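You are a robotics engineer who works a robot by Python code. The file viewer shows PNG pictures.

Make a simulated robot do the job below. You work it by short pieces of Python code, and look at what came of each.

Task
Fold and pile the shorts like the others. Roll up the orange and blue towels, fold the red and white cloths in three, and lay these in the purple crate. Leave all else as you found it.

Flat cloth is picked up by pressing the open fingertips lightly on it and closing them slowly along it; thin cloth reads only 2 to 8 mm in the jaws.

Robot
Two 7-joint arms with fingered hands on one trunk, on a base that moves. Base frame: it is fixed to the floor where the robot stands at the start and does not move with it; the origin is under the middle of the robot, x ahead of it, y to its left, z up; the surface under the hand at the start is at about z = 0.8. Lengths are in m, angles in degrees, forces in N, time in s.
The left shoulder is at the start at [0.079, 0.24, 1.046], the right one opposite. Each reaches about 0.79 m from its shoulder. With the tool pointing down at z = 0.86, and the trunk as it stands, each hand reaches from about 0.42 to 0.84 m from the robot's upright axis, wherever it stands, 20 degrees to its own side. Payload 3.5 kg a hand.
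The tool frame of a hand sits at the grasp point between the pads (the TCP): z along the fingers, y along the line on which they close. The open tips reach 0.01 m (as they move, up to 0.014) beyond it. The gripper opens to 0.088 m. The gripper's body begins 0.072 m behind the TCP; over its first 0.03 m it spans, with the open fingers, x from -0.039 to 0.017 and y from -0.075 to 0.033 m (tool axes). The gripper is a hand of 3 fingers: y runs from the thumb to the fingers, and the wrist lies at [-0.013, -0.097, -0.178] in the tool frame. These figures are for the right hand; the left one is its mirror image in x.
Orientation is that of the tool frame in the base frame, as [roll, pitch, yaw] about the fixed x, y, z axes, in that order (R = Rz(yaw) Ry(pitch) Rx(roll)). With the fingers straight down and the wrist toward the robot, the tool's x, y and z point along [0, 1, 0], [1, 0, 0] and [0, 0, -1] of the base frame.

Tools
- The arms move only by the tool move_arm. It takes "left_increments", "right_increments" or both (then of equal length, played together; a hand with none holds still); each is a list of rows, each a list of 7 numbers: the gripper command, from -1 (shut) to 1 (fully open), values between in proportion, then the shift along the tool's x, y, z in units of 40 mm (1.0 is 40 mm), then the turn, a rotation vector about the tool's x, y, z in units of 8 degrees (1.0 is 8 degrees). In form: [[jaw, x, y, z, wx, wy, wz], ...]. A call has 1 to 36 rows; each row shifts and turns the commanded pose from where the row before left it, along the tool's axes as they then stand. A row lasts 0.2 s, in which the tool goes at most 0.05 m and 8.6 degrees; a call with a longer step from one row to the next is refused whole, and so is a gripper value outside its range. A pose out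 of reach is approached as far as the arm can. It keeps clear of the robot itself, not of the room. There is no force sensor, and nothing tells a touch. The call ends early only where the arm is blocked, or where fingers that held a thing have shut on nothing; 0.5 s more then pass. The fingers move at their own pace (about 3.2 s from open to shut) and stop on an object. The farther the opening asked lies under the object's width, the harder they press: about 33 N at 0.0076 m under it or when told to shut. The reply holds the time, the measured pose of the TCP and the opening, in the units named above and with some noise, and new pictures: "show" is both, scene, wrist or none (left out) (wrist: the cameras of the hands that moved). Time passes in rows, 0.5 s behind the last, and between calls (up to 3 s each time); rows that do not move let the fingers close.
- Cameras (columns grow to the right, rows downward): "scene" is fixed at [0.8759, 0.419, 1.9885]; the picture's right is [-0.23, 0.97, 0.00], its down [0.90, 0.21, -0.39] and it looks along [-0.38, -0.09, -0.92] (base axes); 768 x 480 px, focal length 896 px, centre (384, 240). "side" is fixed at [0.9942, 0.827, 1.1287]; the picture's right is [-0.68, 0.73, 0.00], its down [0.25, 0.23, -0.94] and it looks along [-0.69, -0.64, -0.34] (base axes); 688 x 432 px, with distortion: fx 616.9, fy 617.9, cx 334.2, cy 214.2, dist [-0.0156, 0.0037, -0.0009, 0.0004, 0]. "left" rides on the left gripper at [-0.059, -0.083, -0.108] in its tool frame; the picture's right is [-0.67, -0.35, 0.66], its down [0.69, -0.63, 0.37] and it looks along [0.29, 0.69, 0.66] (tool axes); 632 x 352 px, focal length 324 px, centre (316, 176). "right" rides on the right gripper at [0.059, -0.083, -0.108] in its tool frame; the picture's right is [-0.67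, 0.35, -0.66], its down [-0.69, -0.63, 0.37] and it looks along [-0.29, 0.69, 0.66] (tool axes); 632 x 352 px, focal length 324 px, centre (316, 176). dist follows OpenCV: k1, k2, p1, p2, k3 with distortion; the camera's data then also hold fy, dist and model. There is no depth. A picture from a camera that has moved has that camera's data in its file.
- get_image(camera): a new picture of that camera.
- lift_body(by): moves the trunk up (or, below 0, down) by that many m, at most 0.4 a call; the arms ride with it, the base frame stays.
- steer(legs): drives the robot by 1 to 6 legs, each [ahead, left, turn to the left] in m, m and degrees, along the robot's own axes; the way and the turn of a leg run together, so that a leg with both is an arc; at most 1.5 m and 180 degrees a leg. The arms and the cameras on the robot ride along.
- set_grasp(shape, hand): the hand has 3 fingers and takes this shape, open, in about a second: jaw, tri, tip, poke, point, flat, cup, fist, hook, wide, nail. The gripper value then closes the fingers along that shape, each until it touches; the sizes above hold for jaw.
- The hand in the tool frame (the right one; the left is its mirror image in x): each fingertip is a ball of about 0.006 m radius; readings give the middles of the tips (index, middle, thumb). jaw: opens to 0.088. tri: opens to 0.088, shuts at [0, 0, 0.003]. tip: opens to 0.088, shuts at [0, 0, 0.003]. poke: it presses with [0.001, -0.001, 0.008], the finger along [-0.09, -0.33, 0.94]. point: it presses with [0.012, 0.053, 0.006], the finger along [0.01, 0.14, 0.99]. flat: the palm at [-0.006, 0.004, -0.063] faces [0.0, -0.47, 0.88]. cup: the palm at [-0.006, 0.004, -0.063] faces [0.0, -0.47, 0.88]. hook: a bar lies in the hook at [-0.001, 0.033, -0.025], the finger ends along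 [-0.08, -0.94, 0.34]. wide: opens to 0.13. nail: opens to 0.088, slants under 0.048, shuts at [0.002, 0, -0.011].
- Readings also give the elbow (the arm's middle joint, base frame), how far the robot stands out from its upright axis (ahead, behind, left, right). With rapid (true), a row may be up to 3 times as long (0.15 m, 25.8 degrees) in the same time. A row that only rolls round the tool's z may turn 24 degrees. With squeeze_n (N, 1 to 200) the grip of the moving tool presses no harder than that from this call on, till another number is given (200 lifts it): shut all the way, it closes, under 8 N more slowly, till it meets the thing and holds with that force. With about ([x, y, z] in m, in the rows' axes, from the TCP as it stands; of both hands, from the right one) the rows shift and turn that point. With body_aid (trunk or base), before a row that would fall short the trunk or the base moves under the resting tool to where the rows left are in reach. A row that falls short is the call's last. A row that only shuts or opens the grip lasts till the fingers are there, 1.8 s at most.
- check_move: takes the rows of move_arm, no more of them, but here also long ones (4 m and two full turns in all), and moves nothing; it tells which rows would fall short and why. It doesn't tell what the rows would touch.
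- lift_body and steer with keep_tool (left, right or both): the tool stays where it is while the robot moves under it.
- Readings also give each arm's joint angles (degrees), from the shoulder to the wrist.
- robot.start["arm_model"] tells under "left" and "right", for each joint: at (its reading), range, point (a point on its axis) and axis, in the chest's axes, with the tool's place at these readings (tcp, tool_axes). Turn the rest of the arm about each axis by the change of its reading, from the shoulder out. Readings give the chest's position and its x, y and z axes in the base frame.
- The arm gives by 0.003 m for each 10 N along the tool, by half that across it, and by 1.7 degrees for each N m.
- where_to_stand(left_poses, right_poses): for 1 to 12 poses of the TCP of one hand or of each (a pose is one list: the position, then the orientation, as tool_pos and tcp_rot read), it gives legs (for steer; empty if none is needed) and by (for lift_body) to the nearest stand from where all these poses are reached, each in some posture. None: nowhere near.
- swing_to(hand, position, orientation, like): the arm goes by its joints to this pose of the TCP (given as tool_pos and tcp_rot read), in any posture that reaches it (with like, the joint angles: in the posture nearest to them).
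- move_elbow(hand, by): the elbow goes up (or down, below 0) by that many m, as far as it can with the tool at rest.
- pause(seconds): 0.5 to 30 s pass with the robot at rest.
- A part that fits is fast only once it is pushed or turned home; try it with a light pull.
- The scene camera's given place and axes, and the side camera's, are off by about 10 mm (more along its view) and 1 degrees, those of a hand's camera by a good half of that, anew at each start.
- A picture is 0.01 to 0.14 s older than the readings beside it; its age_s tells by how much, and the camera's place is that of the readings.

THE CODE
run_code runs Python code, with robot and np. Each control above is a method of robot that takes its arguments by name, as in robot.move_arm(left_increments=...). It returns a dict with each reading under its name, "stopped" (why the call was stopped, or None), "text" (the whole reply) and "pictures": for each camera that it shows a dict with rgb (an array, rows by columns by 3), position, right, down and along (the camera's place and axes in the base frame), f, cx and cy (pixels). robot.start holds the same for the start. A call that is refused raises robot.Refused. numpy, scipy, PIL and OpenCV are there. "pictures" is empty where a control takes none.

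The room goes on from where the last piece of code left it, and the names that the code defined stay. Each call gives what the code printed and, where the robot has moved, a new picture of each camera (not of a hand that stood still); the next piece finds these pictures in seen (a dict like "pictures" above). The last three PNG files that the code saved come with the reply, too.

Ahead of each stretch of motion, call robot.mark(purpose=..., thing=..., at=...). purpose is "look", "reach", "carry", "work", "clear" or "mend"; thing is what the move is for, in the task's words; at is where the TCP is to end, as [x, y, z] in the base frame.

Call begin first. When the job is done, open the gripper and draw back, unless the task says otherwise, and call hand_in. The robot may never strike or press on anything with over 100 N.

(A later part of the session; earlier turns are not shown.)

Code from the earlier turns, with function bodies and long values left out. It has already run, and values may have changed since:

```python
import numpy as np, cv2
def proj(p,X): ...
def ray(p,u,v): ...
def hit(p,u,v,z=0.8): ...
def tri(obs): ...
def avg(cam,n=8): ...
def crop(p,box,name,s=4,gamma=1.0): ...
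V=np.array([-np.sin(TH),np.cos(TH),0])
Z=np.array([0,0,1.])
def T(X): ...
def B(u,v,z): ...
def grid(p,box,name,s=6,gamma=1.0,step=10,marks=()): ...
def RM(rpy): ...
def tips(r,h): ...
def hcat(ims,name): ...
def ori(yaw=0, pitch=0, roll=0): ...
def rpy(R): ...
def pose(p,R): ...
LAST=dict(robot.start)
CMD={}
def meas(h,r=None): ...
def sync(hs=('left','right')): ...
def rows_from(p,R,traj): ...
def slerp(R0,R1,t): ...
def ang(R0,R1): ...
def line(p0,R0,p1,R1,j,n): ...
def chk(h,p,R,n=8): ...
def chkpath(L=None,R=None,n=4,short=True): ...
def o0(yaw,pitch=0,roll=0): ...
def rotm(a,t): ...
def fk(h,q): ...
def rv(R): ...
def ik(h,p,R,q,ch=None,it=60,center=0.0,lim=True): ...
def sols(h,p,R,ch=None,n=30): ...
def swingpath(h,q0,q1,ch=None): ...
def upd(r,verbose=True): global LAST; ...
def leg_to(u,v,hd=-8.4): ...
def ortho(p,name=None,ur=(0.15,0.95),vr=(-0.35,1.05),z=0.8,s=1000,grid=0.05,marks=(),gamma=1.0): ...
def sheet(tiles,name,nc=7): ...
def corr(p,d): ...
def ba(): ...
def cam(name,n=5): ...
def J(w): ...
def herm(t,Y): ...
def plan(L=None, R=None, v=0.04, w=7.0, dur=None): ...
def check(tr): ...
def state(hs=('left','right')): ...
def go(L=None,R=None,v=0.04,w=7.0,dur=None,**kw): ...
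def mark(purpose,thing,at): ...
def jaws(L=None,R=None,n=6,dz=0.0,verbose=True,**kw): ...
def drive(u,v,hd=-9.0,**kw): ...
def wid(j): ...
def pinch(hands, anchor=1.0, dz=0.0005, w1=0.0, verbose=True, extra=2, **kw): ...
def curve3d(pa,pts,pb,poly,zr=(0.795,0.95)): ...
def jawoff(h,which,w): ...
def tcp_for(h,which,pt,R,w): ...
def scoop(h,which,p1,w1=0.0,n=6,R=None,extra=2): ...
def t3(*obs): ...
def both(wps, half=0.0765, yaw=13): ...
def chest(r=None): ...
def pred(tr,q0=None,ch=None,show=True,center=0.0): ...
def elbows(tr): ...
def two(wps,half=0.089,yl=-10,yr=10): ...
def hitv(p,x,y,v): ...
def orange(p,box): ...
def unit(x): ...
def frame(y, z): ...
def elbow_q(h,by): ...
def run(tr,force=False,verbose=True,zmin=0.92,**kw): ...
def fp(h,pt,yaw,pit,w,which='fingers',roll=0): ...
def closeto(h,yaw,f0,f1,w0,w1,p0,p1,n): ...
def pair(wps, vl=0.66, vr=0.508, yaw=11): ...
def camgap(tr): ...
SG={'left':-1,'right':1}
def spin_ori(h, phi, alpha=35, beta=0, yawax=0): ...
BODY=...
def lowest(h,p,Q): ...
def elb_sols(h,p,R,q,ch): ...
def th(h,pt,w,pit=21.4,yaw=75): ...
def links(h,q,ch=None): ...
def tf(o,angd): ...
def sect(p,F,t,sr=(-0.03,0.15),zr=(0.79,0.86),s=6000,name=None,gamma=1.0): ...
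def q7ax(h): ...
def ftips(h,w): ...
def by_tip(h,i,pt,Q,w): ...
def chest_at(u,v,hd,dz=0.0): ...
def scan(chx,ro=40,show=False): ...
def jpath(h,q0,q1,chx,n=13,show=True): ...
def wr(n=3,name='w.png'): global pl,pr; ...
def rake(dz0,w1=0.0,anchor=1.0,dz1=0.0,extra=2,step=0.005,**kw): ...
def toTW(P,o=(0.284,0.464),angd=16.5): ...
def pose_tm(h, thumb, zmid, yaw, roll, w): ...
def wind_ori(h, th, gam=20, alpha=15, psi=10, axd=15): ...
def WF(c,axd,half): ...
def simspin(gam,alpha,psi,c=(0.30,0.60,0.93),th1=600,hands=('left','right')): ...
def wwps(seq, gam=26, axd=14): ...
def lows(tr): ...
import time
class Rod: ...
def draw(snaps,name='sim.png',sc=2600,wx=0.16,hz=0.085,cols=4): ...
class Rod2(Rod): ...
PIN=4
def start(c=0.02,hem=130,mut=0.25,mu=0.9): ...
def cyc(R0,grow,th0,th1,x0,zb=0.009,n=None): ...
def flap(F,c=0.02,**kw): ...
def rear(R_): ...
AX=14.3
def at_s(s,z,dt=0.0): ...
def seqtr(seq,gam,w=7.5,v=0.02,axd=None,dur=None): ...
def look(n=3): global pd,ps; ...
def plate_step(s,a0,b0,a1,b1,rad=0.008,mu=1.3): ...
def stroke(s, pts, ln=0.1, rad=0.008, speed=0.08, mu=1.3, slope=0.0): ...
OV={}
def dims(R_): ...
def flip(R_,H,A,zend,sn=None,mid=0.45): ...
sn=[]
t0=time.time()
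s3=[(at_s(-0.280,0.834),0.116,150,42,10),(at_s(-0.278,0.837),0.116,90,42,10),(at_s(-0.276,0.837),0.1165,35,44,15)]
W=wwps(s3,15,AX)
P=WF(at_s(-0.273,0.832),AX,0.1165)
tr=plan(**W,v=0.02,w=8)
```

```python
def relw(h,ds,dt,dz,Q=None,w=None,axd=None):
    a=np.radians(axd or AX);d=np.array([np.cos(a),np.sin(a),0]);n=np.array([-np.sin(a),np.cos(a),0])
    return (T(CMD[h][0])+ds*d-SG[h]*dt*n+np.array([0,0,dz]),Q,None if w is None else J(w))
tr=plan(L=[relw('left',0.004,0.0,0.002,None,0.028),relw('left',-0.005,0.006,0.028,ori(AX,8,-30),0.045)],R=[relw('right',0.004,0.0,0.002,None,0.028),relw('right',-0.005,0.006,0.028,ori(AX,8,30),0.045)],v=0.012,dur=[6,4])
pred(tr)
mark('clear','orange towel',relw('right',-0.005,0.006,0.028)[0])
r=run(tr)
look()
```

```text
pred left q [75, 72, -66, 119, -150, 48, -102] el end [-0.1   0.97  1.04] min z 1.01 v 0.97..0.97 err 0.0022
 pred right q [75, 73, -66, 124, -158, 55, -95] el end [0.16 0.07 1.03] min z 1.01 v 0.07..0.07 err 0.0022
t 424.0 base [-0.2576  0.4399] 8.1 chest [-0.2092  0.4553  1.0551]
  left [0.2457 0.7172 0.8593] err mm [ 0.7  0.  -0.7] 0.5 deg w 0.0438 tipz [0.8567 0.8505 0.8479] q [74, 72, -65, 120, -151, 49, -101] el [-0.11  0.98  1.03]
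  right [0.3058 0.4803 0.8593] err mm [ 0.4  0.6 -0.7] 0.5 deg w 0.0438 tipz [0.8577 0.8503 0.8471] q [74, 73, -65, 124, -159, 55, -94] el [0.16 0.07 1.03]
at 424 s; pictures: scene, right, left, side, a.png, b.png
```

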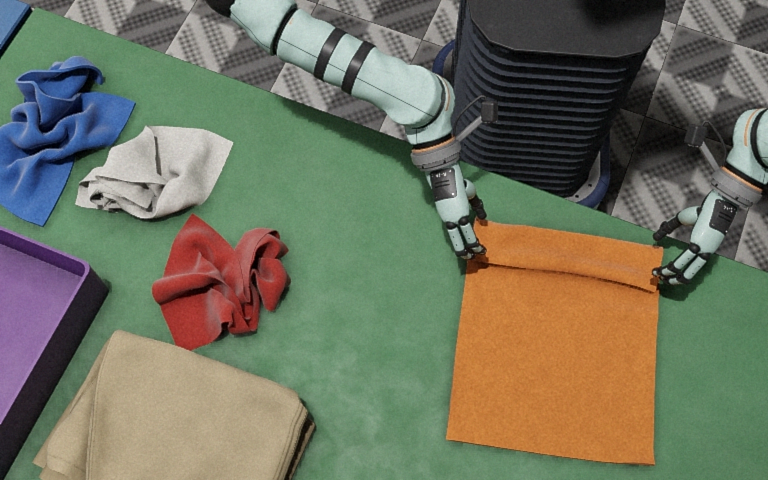

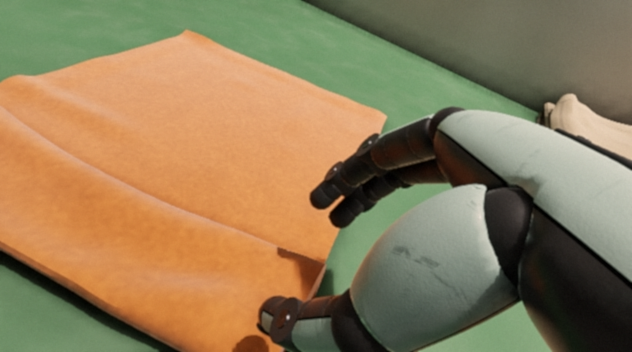

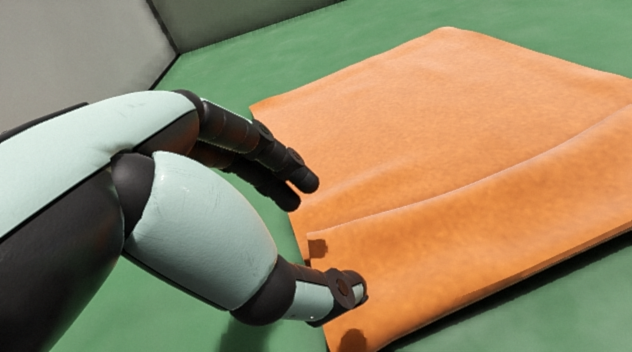

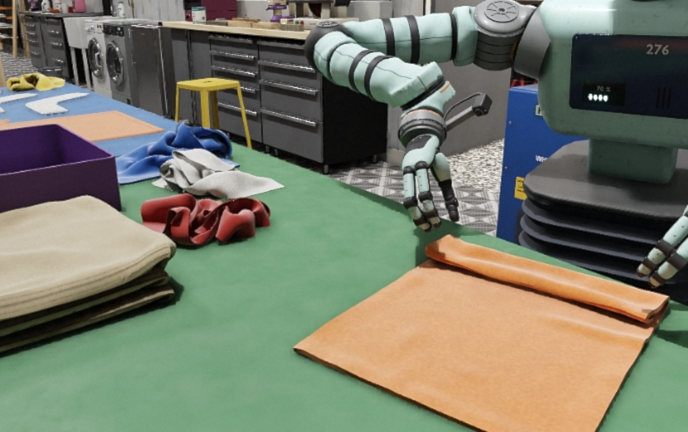

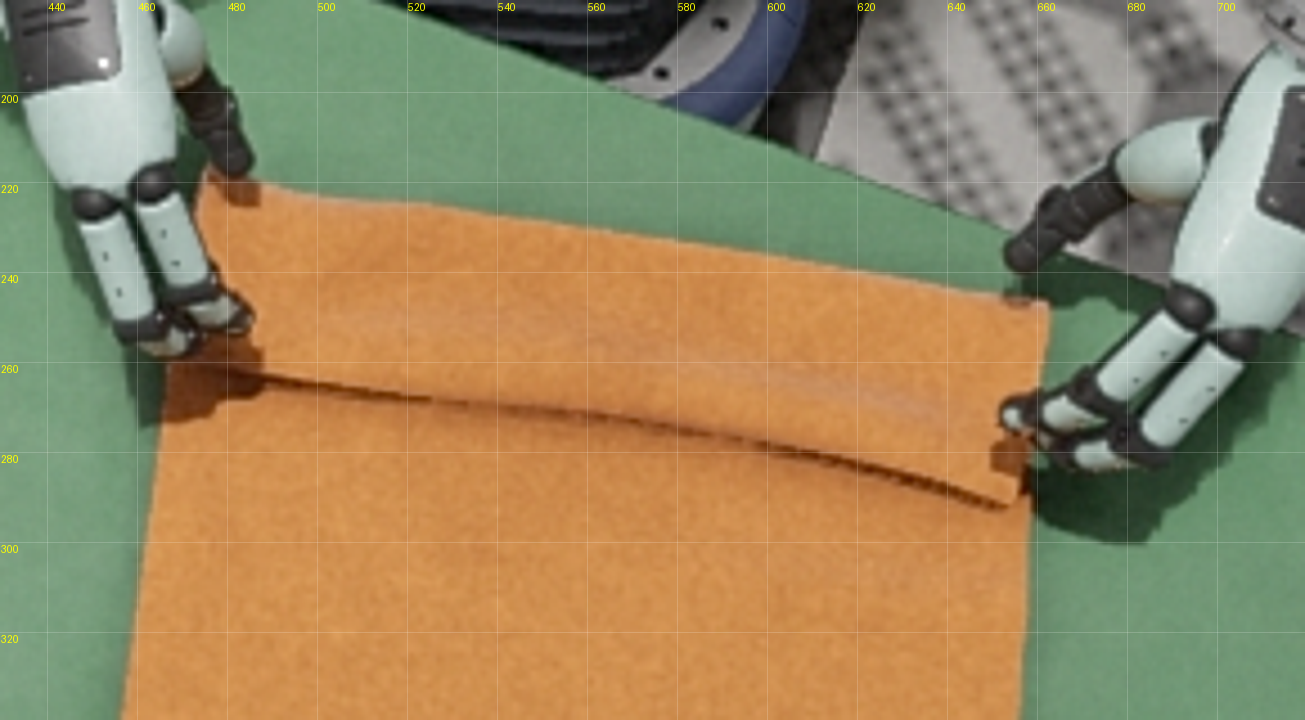

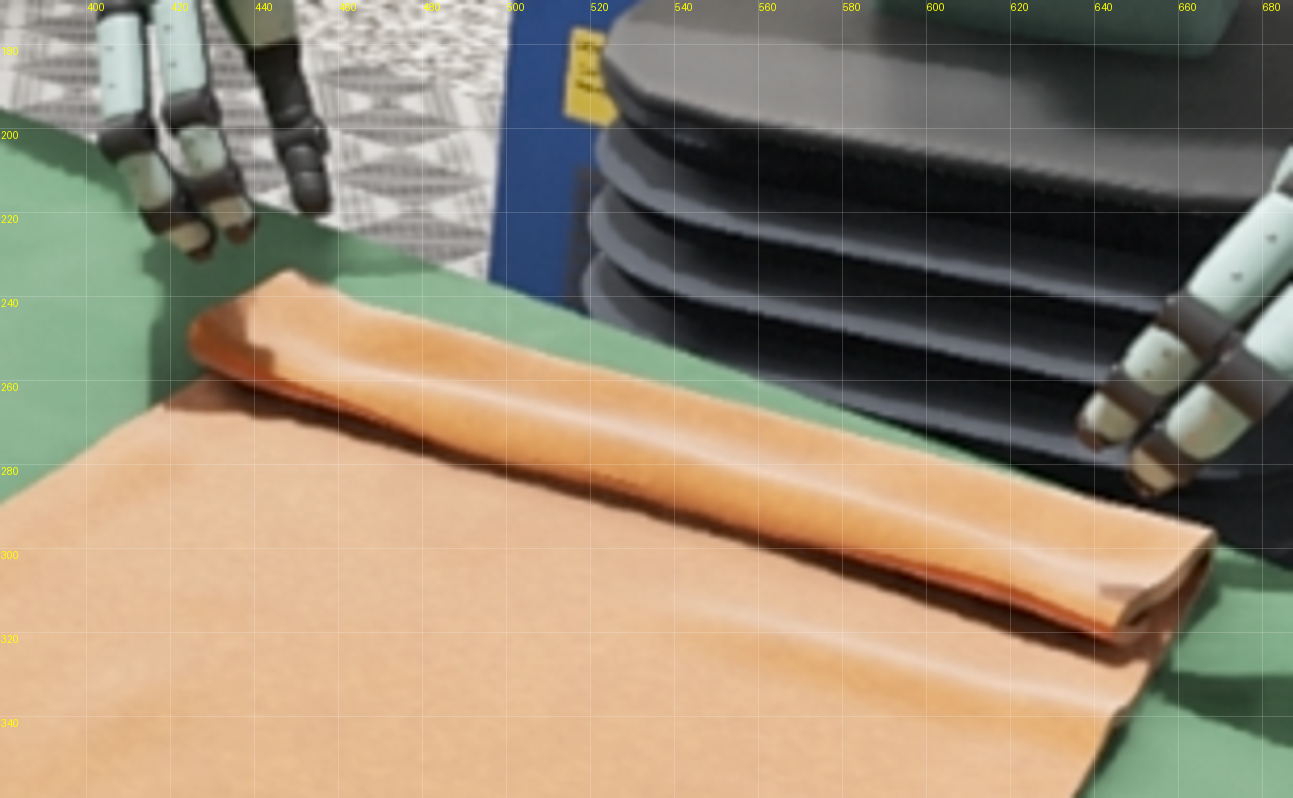

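```python
ps=cam('scene',5);pd=cam('side',6)
ortho(ps,'a.png',(0.17,0.42),(0.42,0.80),0.815,3000,grid=0.02)
grid(pd,(600,275,688,345),'b.png',s=12,gamma=0.7,step=10)
wr()
```

```text
at 424 s; pictures: a.png, b.png, w.png
```

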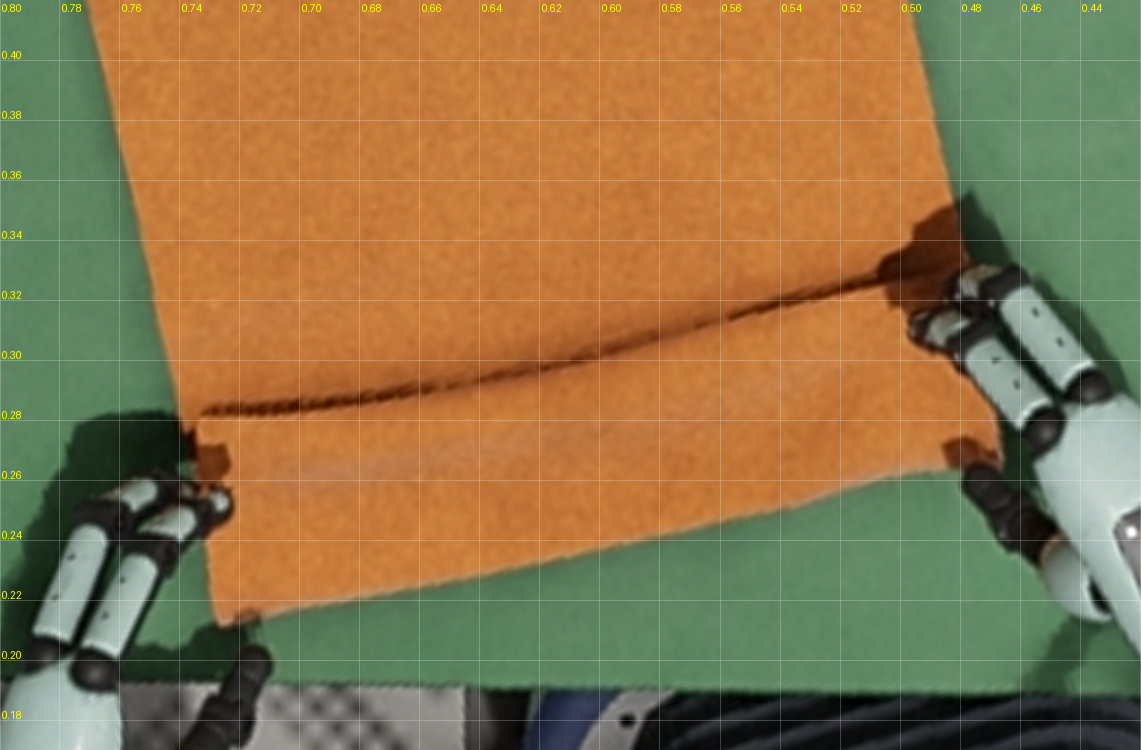

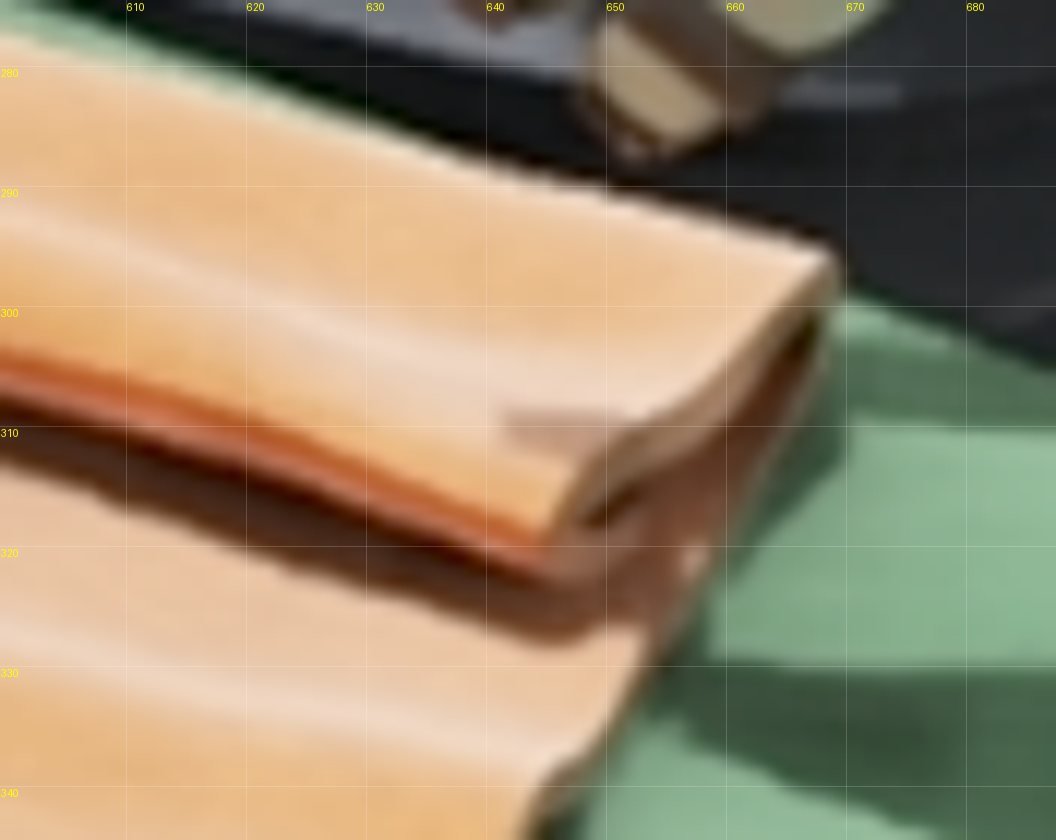

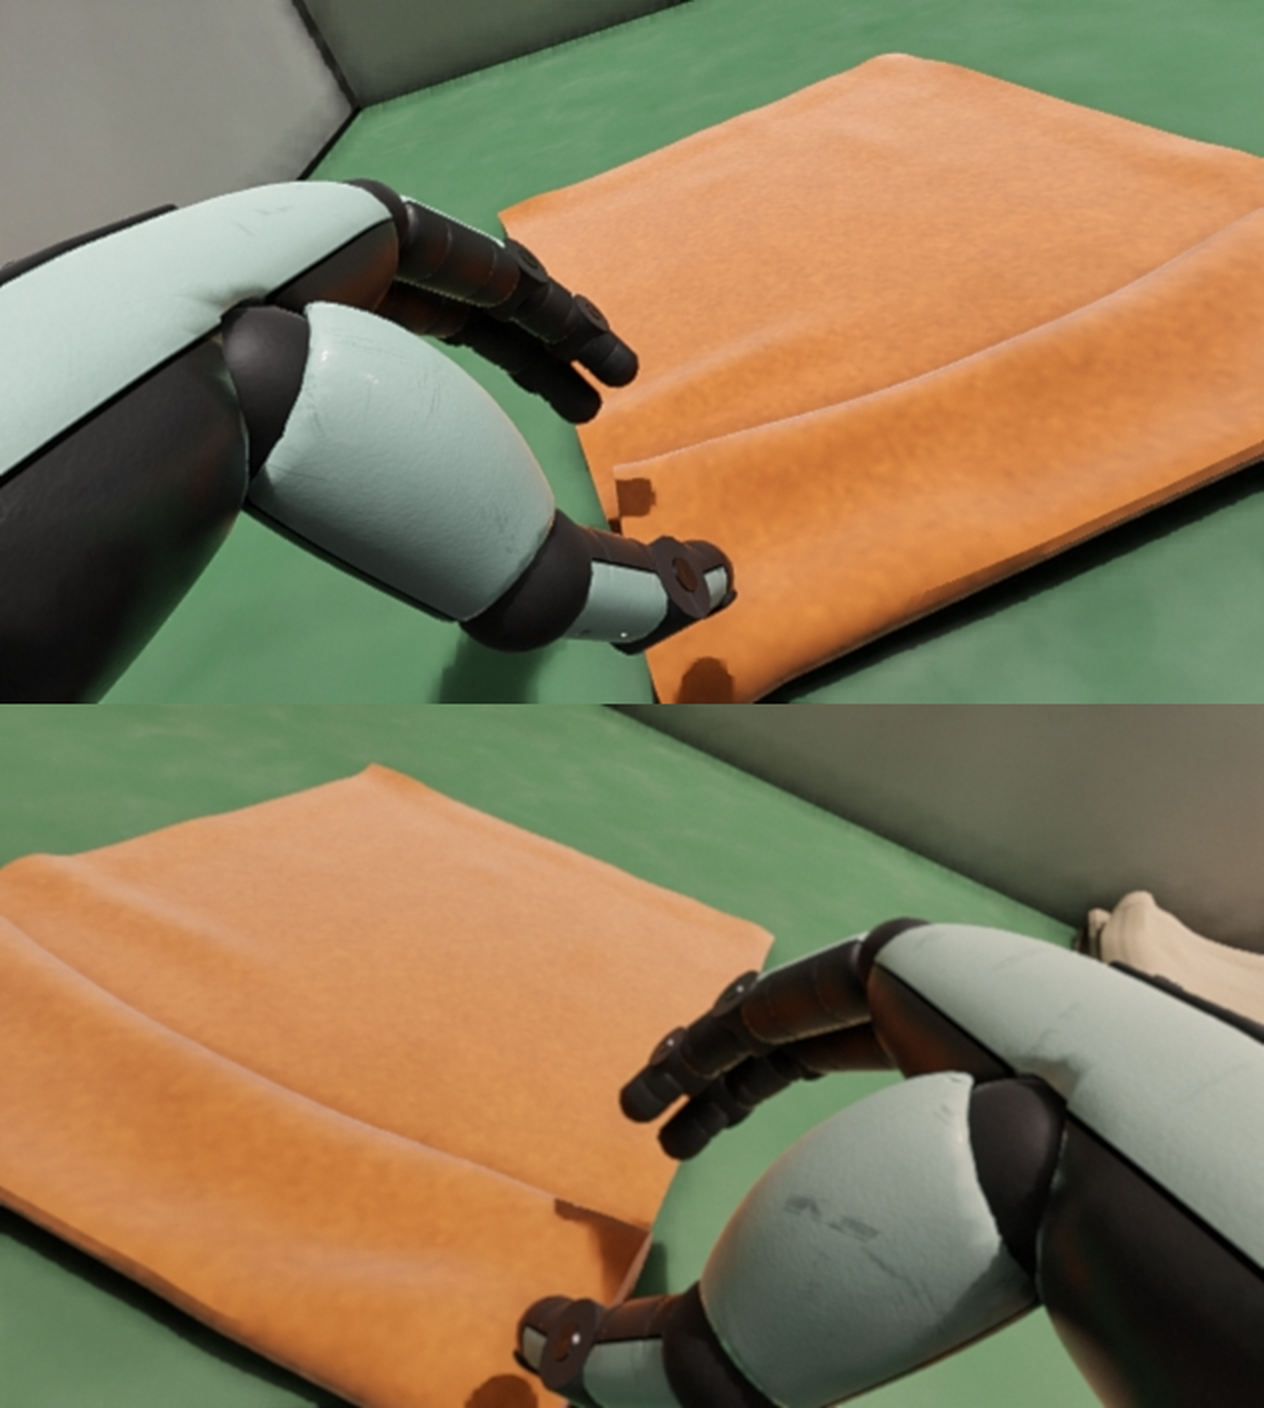

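```python
class Rod3(Rod):
    def __init__(s,**kw):
        Rod.__init__(s,**kw);s.S=np.zeros((s.N,s.N));s.St=np.zeros(s.N);s.a0=np.zeros(s.N-2);s.yl=None
    def step(s,pins=None,disc=None):
        dt=s.dt;x0=s.x;l=s.l;e=x0[1:]-x0[:-1];n2=(e*e).sum(1)
        a=np.arctan2(e[:-1,0]*e[1:,1]-e[:-1,1]*e[1:,0],(e[:-1]*e[1:]).sum(1))
        if s.yl: s.a0=np.clip(s.a0,a-s.yl*l,a+s.yl*l)
        M=9.81*s.c**3*(a-s.a0)/l/l
        pe=np.c_[-e[:,1],e[:,0]]/n2[:,None];g=np.zeros(len(e));g[1:]+=M;g[:-1]-=M;f=g[:,None]*pe
        A=np.zeros_like(x0);A[1:]-=f;A[:-1]+=f;A[:,1]-=9.81
        s.v=(s.v+dt*A)*(1-s.damp*dt);x=x0+dt*s.v
        if s.k%20==0:s.nb()
        s.k+=1
        for it in range(2):
            if pins:
                for i,p in pins.items():x[i]=p
            for o in (0,1):
                b=x[o+1::2];a_=x[o::2][:len(b)];d=b-a_;n=np.sqrt((d*d).sum(1))[:,None];cr=0.5*(n-l)/n*d;a_+=cr;b-=cr
        C=None
        if len(s.I):
            i,j=s.I,s.Jn;e=x[j+1]-x[j];w=np.clip(((x[i]-x[j])*e).sum(1)/(e*e).sum(1),0,1)[:,None];d=x[i]-x[j]-w*e;n=np.sqrt((d*d).sum(1))+1e-9;k=n<s.t
            s.S[i[~k],j[~k]]=0
            if k.any():
                i,j,w,d,n=i[k],j[k],w[k],d[k],n[k];nn=d/n[:,None];pen=(s.t-n)*0.15;dx=x-x0;rel=dx[i]-(1-w)*dx[j]-w*dx[j+1];tt=np.c_[-nn[:,1],nn[:,0]]
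                rt=(rel*tt).sum(1);Sx=np.clip(s.S[i,j]+rt,-s.mu*pen/0.03,s.mu*pen/0.03);s.S[i,j]=Sx
                ft=np.clip(-Sx*0.03-rt*0.1,-s.mu*pen,s.mu*pen);cr=(nn*pen[:,None]+tt*ft[:,None])*0.6
                for q in (0,1): x[:,q]+=np.bincount(np.r_[i,j,j+1],np.r_[cr[:,q],-(1-w[:,0])*cr[:,q],-w[:,0]*cr[:,q]],s.N)
        pen=s.t/2-x[:,1];k=pen>0;x[k,1]+=pen[k];x[k,0]-=np.clip((x-x0)[k,0],-s.mut*pen[k],s.mut*pen[k])
        if pins:
            for i,p in pins.items():x[i]=p
        s.v=(x-x0)/dt;s.x=x
def state360(c=0.019,mu=0.9):
    R_=Rod3(c=c,mu=mu);R_.a0[PIN-2:PIN+1]=np.radians(170/3)
    R_.move(PIN,[(0.04,0.05),(0.12,0.09),(0.165,0.04),(0.175,0.013)],0.25);R_.rest(0.6);return R_
S1=state360();sn=[(S1.x.copy(),'now w%.3f'%dims(S1)[1])];t0=time.time()
def flip2(R_,up,H,A,zend,sn=None,mid=0.45):
    i=rear(R_)-up;p=R_.x[i].copy();x0=R_.x[:,0].min()
    for k,q in enumerate([(p[0]-x0+0.08*A,p[1]+0.7*(H-p[1])),(mid*A,H),(0.85*A,zend+0.65*(H-zend)),(A,zend)]):
        R_.move(i,[(x0+q[0],q[1])],0.12)
        if sn is not None and k in(1,3):sn.append((R_.x.copy(),'turn %d'%R_.turn(),i))
    R_.rest(0.6)
    if sn is not None:sn.append((R_.x.copy(),'rel %d w%.3f h%.3f'%(R_.turn(),*dims(R_)[1:])))
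sn=[]
for up,H,A in ((1,0.06,0.11),(3,0.055,0.105),(3,0.065,0.115),(4,0.055,0.10),(5,0.05,0.10),(3,0.045,0.10)):
    R_=S1.copy();flip2(R_,up,H,A,0.02,sn)
draw([(S1.x,'now')]*6+sn,sc=2000,hz=0.095,cols=6,wx=0.125);print(time.time()-t0)
```

```text
4.124943494796753
at 424 s; pictures: sim.png
```

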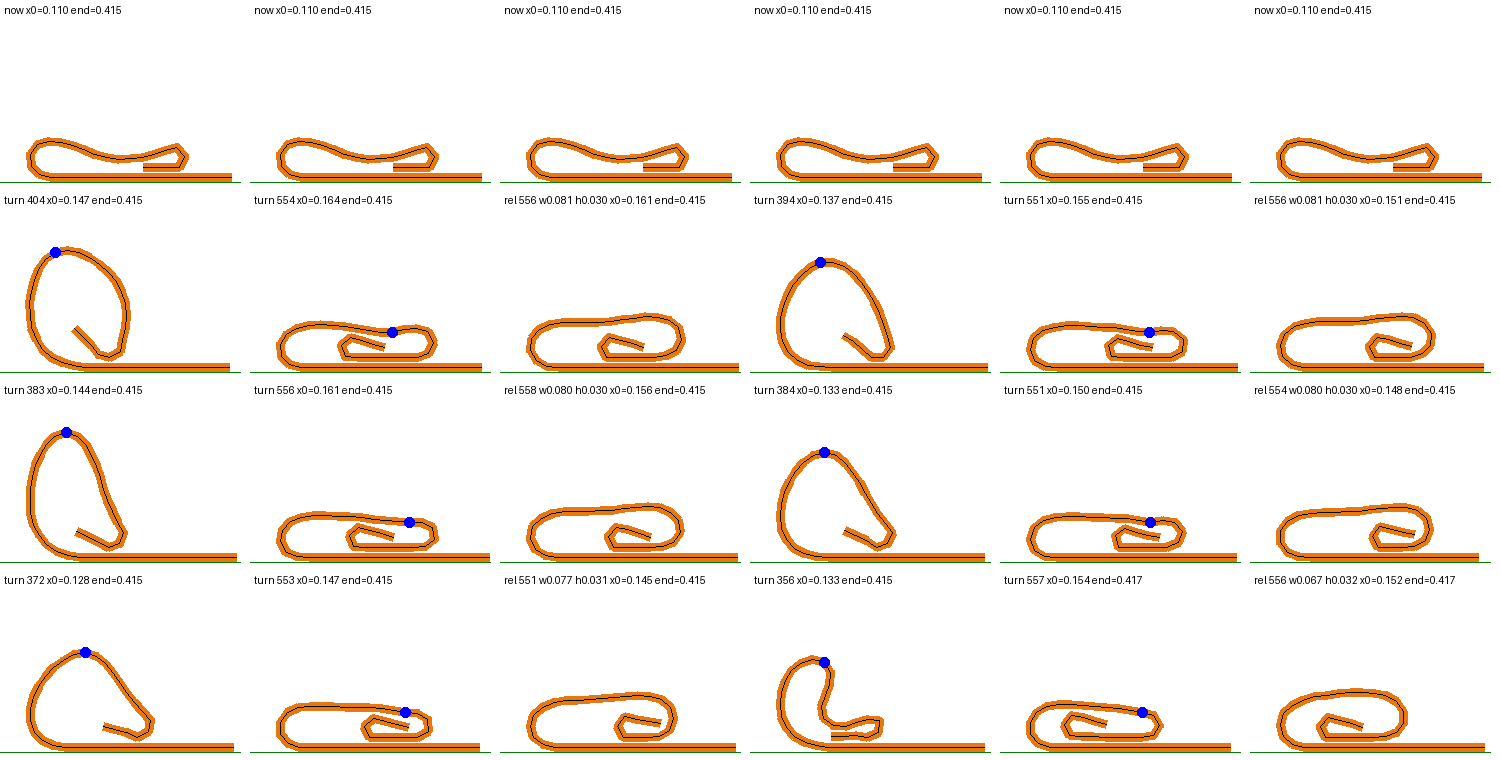

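```python
def state360(c=0.019,mu=0.9,xf=0.153):
    R_=Rod3(c=c,mu=mu);R_.a0[PIN-2:PIN+1]=np.radians(175/3)
    R_.move(PIN,[(0.04,0.05),(0.11,0.08),(xf-0.01,0.04),(xf,0.013)],0.25);R_.rest(0.6);return R_
S1=state360();print(dims(S1))
def flip3(R_,up,path,sn=None,sp=0.14):
    i=rear(R_)-up;x0=R_.x[:,0].min()
    for k,q in enumerate(path):
        R_.move(i,[(x0+q[0],q[1])],sp)
        if sn is not None:sn.append((R_.x.copy(),'turn %d'%R_.turn(),i))
    R_.rest(0.5)
    if sn is not None:sn.append((R_.x.copy(),'rel %d w%.3f h%.3f'%(R_.turn(),*dims(R_)[1:])))
sn=[];t0=time.time()
for up,path in ((2,[(0.015,0.06),(0.04,0.072),(0.075,0.05),(0.095,0.02)]),(2,[(0.005,0.065),(0.02,0.08),(0.06,0.055),(0.085,0.02)]),(3,[(0.01,0.06),(0.03,0.07),(0.065,0.048),(0.085,0.02)]),(0,[(0.01,0.065),(0.035,0.085),(0.075,0.06),(0.105,0.02)]),(2,[(0.015,0.045),(0.045,0.055),(0.08,0.042),(0.10,0.02)]),(4,[(0.01,0.055),(0.03,0.065),(0.06,0.045),(0.08,0.02)])):
    R_=S1.copy();flip3(R_,up,path,sn)
draw([(S1.x,'now')]*5+sn,sc=2000,hz=0.095,cols=5,wx=0.14);print(time.time()-t0)
```

```text
(np.float64(0.08964974150993896), np.float64(0.06525444433542921), np.float64(0.02442190322342884))
3.546642780303955
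at 424 s; pictures: sim.png
```

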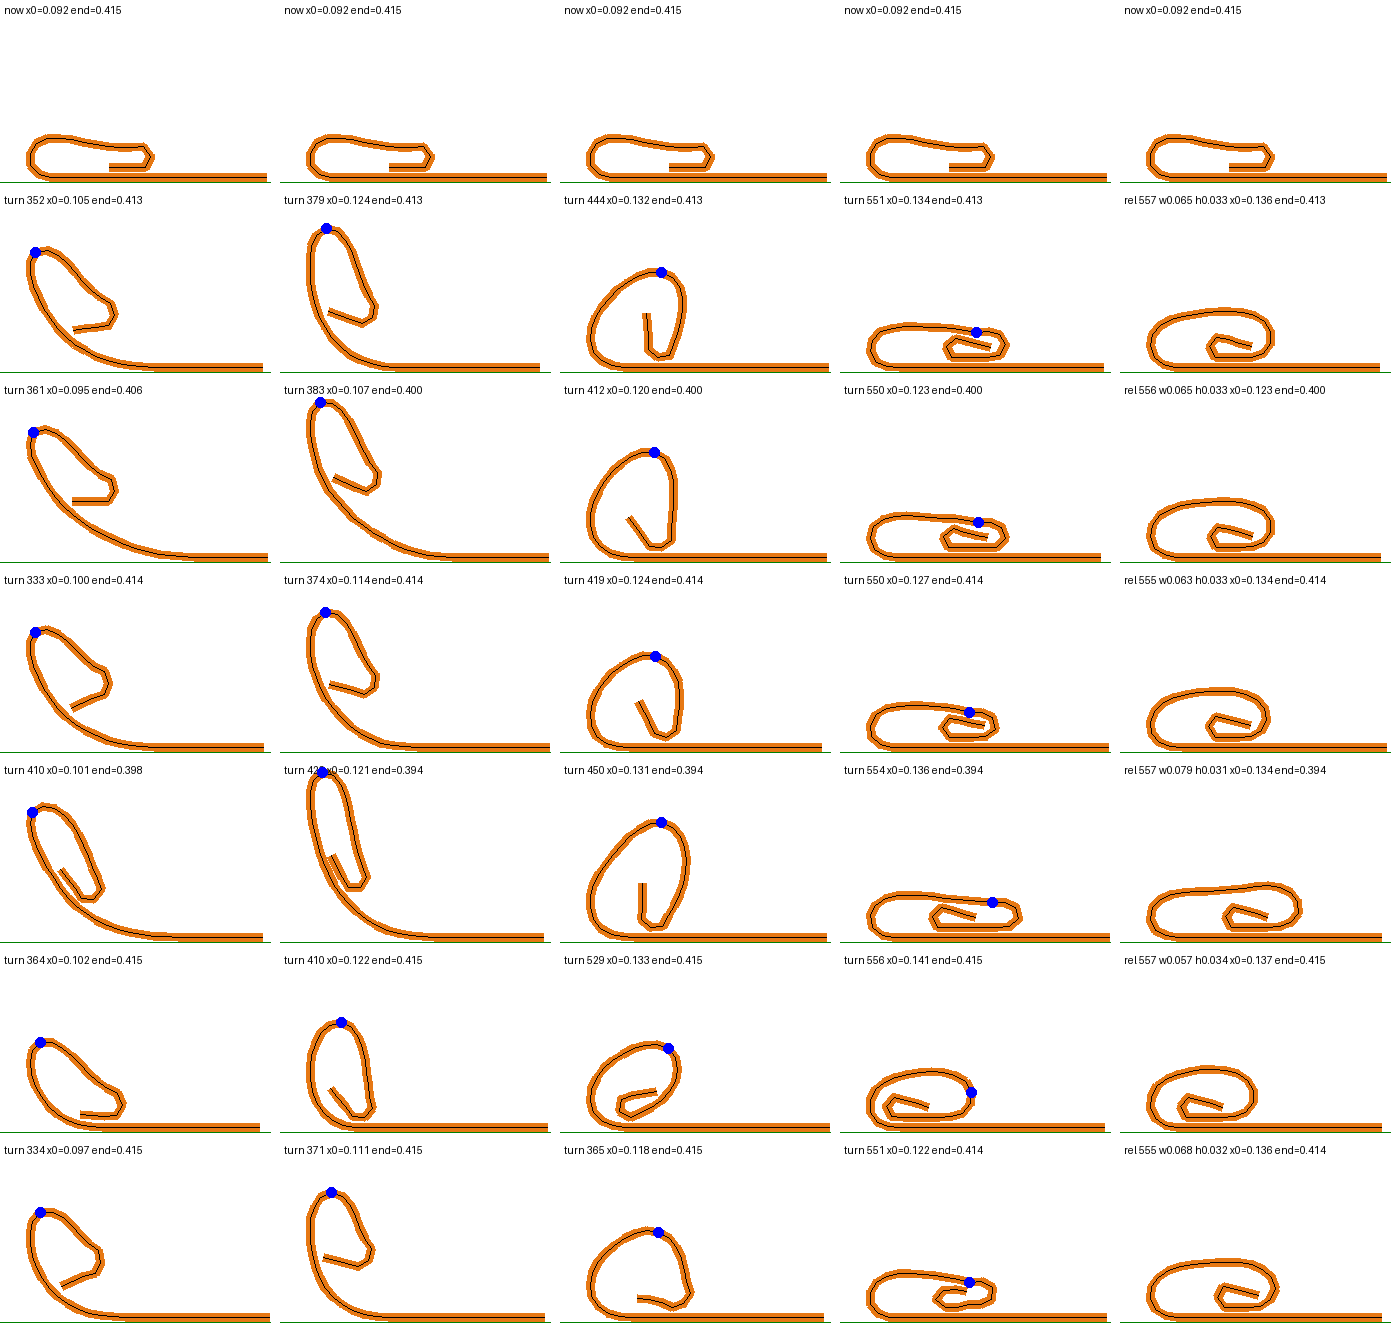

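```python
def pinch_pose(h,F,s_th,z_th,s_f,z_f,t,axd,roll):
    # thumb centre at (s_th,z_th), middle fingertip centre at (s_f,z_f); t: lateral place of the thumb
    w=np.hypot(s_f-s_th,z_f-z_th)-0.012
    p,Q=pose_tm(h,F(s_th,t,z_th),z_f,axd,SG[h]*roll,w);return p,Q,w
FR=tf((0.240,0.597),12.6);HALF=0.102
GP={h:pinch_pose(h,FR,-0.011,0.8128,0.031,0.8182,-SG[h]*HALF,12.6,14) for h in ('left','right')}
QL={}
for h in GP:
    p,Q,w=GP[h];pre=p+Z*0.075-SG[h]*V*0.02
    q,e,el,m=ik(h,pre,Q,[90,62,-72,115,120,-88,70],chest(),it=200)
    S=elb_sols(h,pre,Q,q,chest());S.sort(key=lambda s:s[0][2])
    print(h,T(p),round(w,4),rpy(Q).round(1) if hasattr(rpy(Q),'round') else rpy(Q))
    for el,qq in S[::5]:print('   ',el.round(2),qq.round().astype(int).tolist())
    b=min(S,key=lambda s:abs(s[0][2]-1.05));QL[h]=(pre,b[1])
    jpath(h,np.array(LAST[h+'_joint angles'],float),b[1],chest(),n=9)
```

```text
left [0.2268 0.6991 0.819 ] 0.0303 [168.05, 13.71, 91.33]
Traceback (most recent call last):
  File "code184", line 14, in <module>
    b=min(S,key=lambda s:abs(s[0][2]-1.05));QL[h]=(pre,b[1])
ValueError: min() iterable argument is empty
at 424 s; pictures: none, as the robot has not moved
```

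```python
def allsols(h,p,Q,chx=None,n=40,seed=0):
    rng=np.random.default_rng(seed);out=[];chx=chx or chest()
    for k in range(n):
        q0=np.array([rng.uniform(40,130),rng.uniform(30,90),rng.uniform(-110,-10),rng.uniform(70,130),rng.uniform(-160,160),rng.uniform(-120,120),rng.uniform(-160,160)])
        q,e,el,m=ik(h,p,Q,q0,chx,it=80)
        if e<1e-3 and m>3: out.append((T(el),q,m))
    return sorted(out,key=lambda s:(s[1][5]>0,s[0][2]))
for h in GP:
    p,Q,w=GP[h];pre=p+Z*0.075-SG[h]*V*0.02
    for el,qq,m in allsols(h,pre,Q):print(h,el.round(2),qq.round().astype(int).tolist(),int(m))
```

```text
at 424 s; pictures: none, as the robot has not moved
```

```python
h='right';p,Q,w=GP[h];pre=p+Z*0.075-SG[h]*V*0.02;print(T(pre),np.array(rpy(Q)).round(1),chest()[0],LAST['right_joint angles'])
q,e,el,m=ik(h,*CMD[h],LAST[h+'_joint angles'],chest());print(q.round(),e)
q,e,el,m=ik(h,pre,Q,LAST[h+'_joint angles'],chest(),it=200,lim=False);print(q.round(),e)
for q0 in ([70,65,-60,120,100,-60,60],[70,65,-60,120,60,-60,100],[90,62,-72,115,120,-88,70]):
    q,e,el,m=ik(h,pre,Q,q0,chest(),it=200,lim=False);print(q.round(),e,T(el))
```

```text
[0.2715 0.479  0.894 ] [168.  -13.7  97.1] [-0.1404  0.481   1.0551] [73.7, 73.0, -65.4, 124.4, -158.7, 54.8, -94.3]
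[  74.   73.  -66.  124. -158.   55.  -95.] 0.0022349508545109155
[  89.   68.  -73.  133. -168.   88. -103.] 0.002244002683100687
[ 80.  66. -62. 133.  65. -94. 125.] 0.0022428581686783156 [0.1859 0.1108 1.0353]
[ 79.  65. -61. 133.  65. -95. 125.] 0.002242122465841572 [0.1858 0.1112 1.0321]
[ 87.  68. -70. 133.  64. -90. 128.] 0.002242481988503337 [0.1872 0.1117 1.0622]
at 424 s; pictures: none, as the robot has not moved
```

```python
_chest0=chest
def chest():
    c,C=_chest0();u_,s_,vt=np.linalg.svd(C);return c,u_@vt
for h in GP:
    p,Q,w=GP[h];pre=p+Z*0.075-SG[h]*V*0.02
    q,e,el,m=ik(h,pre,Q,[87,68,-70,130,64,-90,125],chest(),it=200);print(h,q.round(),e,T(el));QL[h]=(pre,q)
    jpath(h,np.array(LAST[h+'_joint angles'],float),q,chest(),n=9)
```

```text
left [ 84.  72. -68. 127.  62. -71. 108.] 1.5110972969284599e-06 [-0.0894  0.9689  1.0658]
[[0.24 0.71 0.86 0.85 1.03]
 [0.22 0.65 0.9  0.88 1.04]
 [0.22 0.61 0.96 0.91 1.04]
 [0.23 0.61 1.01 0.94 1.05]
 [0.26 0.64 1.03 0.96 1.05]
 [0.28 0.67 1.02 0.92 1.05]
 [0.28 0.7  0.98 0.92 1.06]
 [0.27 0.72 0.94 0.92 1.06]
 [0.23 0.72 0.89 0.88 1.07]]
right [ 87.  68. -69. 133.  64. -90. 128.] 2.838981987752414e-06 [0.1874 0.1119 1.0615]
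[[0.3  0.48 0.86 0.85 1.03]
 [0.23 0.53 0.9  0.87 1.04]
 [0.2  0.56 0.96 0.91 1.04]
 [0.21 0.57 1.02 0.95 1.04]
 [0.24 0.57 1.04 0.95 1.05]
 [0.28 0.56 1.03 0.92 1.05]
 [0.3  0.54 0.99 0.93 1.05]
 [0.3  0.51 0.94 0.93 1.06]
 [0.27 0.48 0.89 0.88 1.06]]
at 424 s; pictures: none, as the robot has not moved
```

```python
def spheres(h,p,Q):
    b=BODY.copy();b[:,0]*=SG[h];b=np.r_[b,[[SG[h]*0.035,-0.09,-0.14,0.015]]];return p+b[:,:3]@Q.T,b[:,3]
def hgap(pl_,Ql_,pr_,Qr_):
    a,ra=spheres('left',pl_,Ql_);b,rb=spheres('right',pr_,Qr_);return (np.linalg.norm(a[:,None]-b[None],axis=2)-ra[:,None]-rb[None]).min()
def jposes(h,q0,q1,n=25):
    c,C=chest();o=[]
    for t in np.linspace(0,1,n):
        x,Q,_,_=fk(h,q0+(q1-q0)*t);o.append((c+C@x,C@Q))
    return o
for out in (0.02,0.06):
    for h in GP:
        p,Q,w=GP[h];pre=p+Z*0.075-SG[h]*V*out
        q,e,el,m=ik(h,pre,Q,[87,68,-70,130,64,-90,125],chest(),it=200);QL[h]=(pre,q)
    g1=min(hgap(*CMD['left'],*x) for x in jposes('right',np.array(LAST['right_joint angles']),QL['right'][1]))
    g2=min(hgap(*x,QL['right'][0],GP['right'][1]) for x in jposes('left',np.array(LAST['left_joint angles']),QL['left'][1]))
    print(out,g1,g2)
```

```text
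0.02 0.09362335145305216 0.09861431399215154
0.06 0.1094561194581337 0.15409410334523607
at 424 s; pictures: none, as the robot has not moved
```

```python
for h in ('right','left'):
    p,Q,w=GP[h];pre=p+Z*0.07-SG[h]*V*0.025
    q,e,el,m=ik(h,pre,Q,[87,68,-70,130,64,-90,125],chest(),it=200)
    mark('reach','orange towel',T(p))
    r=robot.swing_to(hand=h,position=[float(x) for x in pre],orientation=[float(x) for x in rpy(Q)],like=[float(x) for x in q]);upd(r,False);sync();print(r['stopped'])
state()
ps=cam('scene',3);ortho(ps,'a.png',(0.17,0.42),(0.42,0.80),0.815,3000,grid=0.02)
```

```text
None
None
t 431.6 base [-0.2576  0.4399] 8.1 chest [-0.2092  0.4554  1.0551]
  left [0.2264 0.7243 0.8891] err mm [0. 0. 0.] 0.0 deg w 0.0442 tipz [0.8866 0.884  0.8755] q [82, 72, -66, 128, 61, -72, 108] el [-0.09  0.97  1.06]
  right [0.2719 0.4739 0.8886] err mm [0. 0. 0.] 0.0 deg w 0.0442 tipz [0.8868 0.8831 0.8746] q [87, 70, -71, 134, 63, -88, 128] el [0.18 0.11 1.07]
at 432 s; pictures: scene, right, left, side, a.png
```

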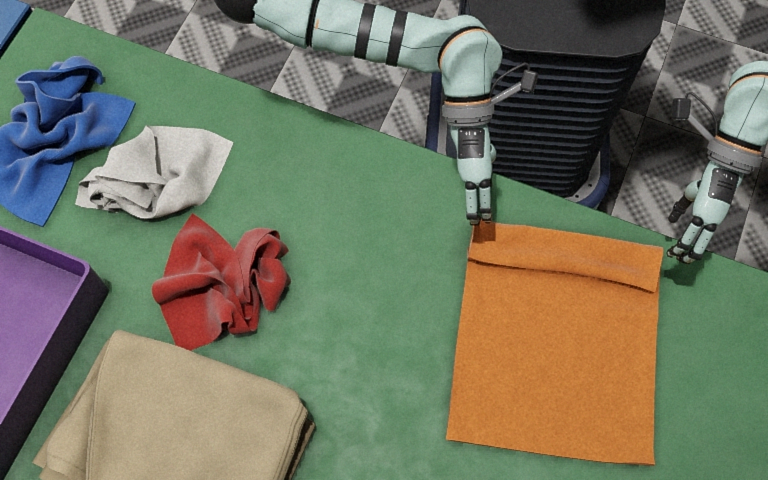

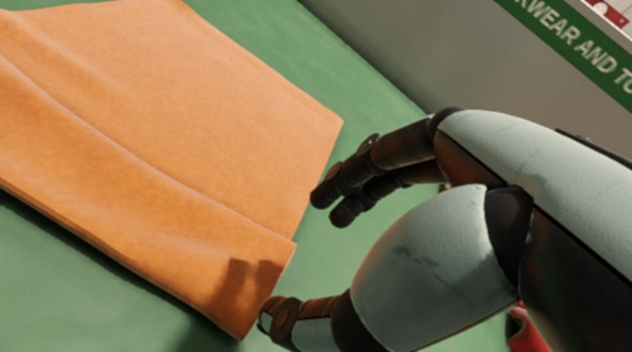

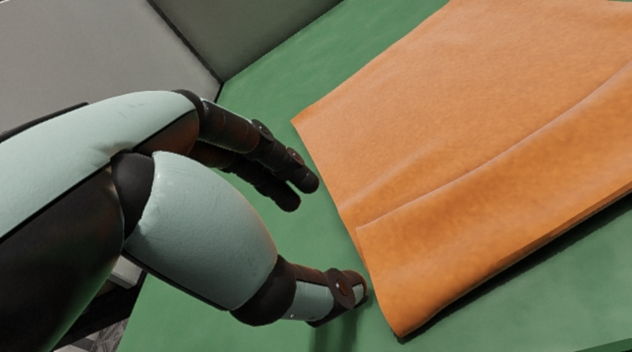

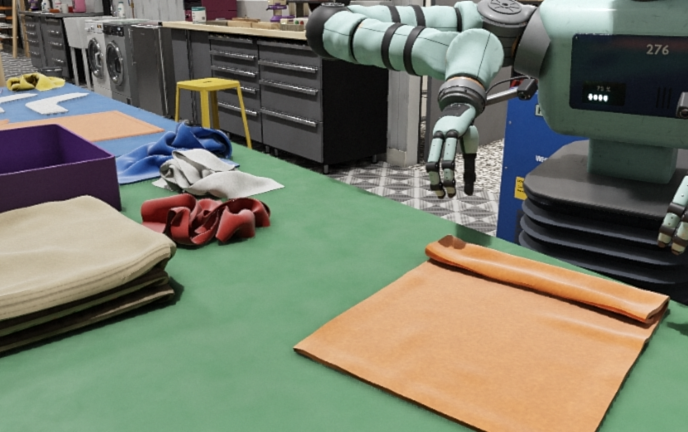

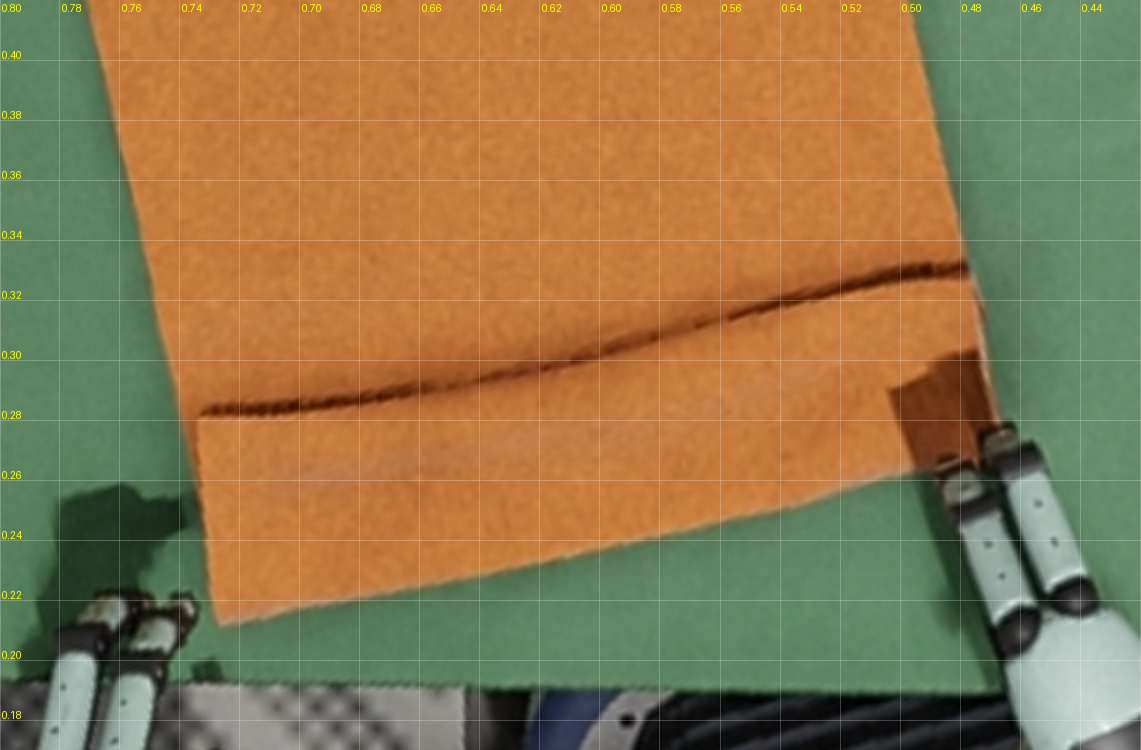

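```python
def grab(GP,anchor_i=1,dz=0.0,pre=0.022,w1=0.0,wmin=0.006,go_=True,shift=0.0,**kw):
    W={k:[(T(GP[h][0])+np.array([0,0,pre]),GP[h][1],J(GP[h][2])),(T(GP[h][0]),None,None)] for h,k in (('left','L'),('right','R')) if h in GP}
    tr=plan(**W,v=[0.025,0.012])
    n=int(np.ceil(max(g[2] for g in GP.values())/0.005))
    for h,(p,Q,w) in GP.items():
        a=p+Q@ftips(h,w)[anchor_i] if anchor_i is not None else None;x=list(tr[h])+[tr[h][-1]];y=Q[:,1].copy();y[2]=0
        for k in range(1,n+1):
            ww=w+(w1-w)*k/n;x.append(((a-Q@ftips(h,max(ww,wmin))[anchor_i] if a is not None else p)+(Z*dz+y*shift)*k/n,Q,J(ww)))
        tr[h]=x+[x[-1]]*3
    pred(tr);print(lows(tr),camgap(tr).min().round(3))
    return run(tr,**kw) if go_ else tr
mark('work','orange towel',T(GP['right'][0]))
r=grab(GP,squeeze_n=20)
look()
```

```text
pred left q [75, 63, -69, 122, 48, -71, 111] el end [-0.07  0.95  1.01] min z 1.01 v 0.95..0.97 err 0.0002
 pred right q [81, 60, -76, 126, 50, -86, 129] el end [0.2  0.14 1.02] min z 1.01 v 0.11..0.14 err 0.0002
{'left': np.float64(0.8087), 'right': np.float64(0.8087)} 0.14
t 435.7 base [-0.2576  0.4399] 8.1 chest [-0.2094  0.4554  1.0552]
  left [0.2382 0.7008 0.8216] err mm [-0.2 -0.8  0.2] 0.3 deg w 0.0035 tipz [0.8159 0.8125 0.8135] q [74, 63, -68, 123, 49, -72, 110] el [-0.07  0.96  1.01]
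  right [0.2828 0.5023 0.822 ] err mm [-0.4  0.7  0.6] 0.2 deg w 0.0054 tipz [0.8156 0.8132 0.8144] q [80, 60, -74, 126, 51, -86, 128] el [0.19 0.14 1.01]
at 436 s; pictures: scene, right, left, side, a.png, b.png
```

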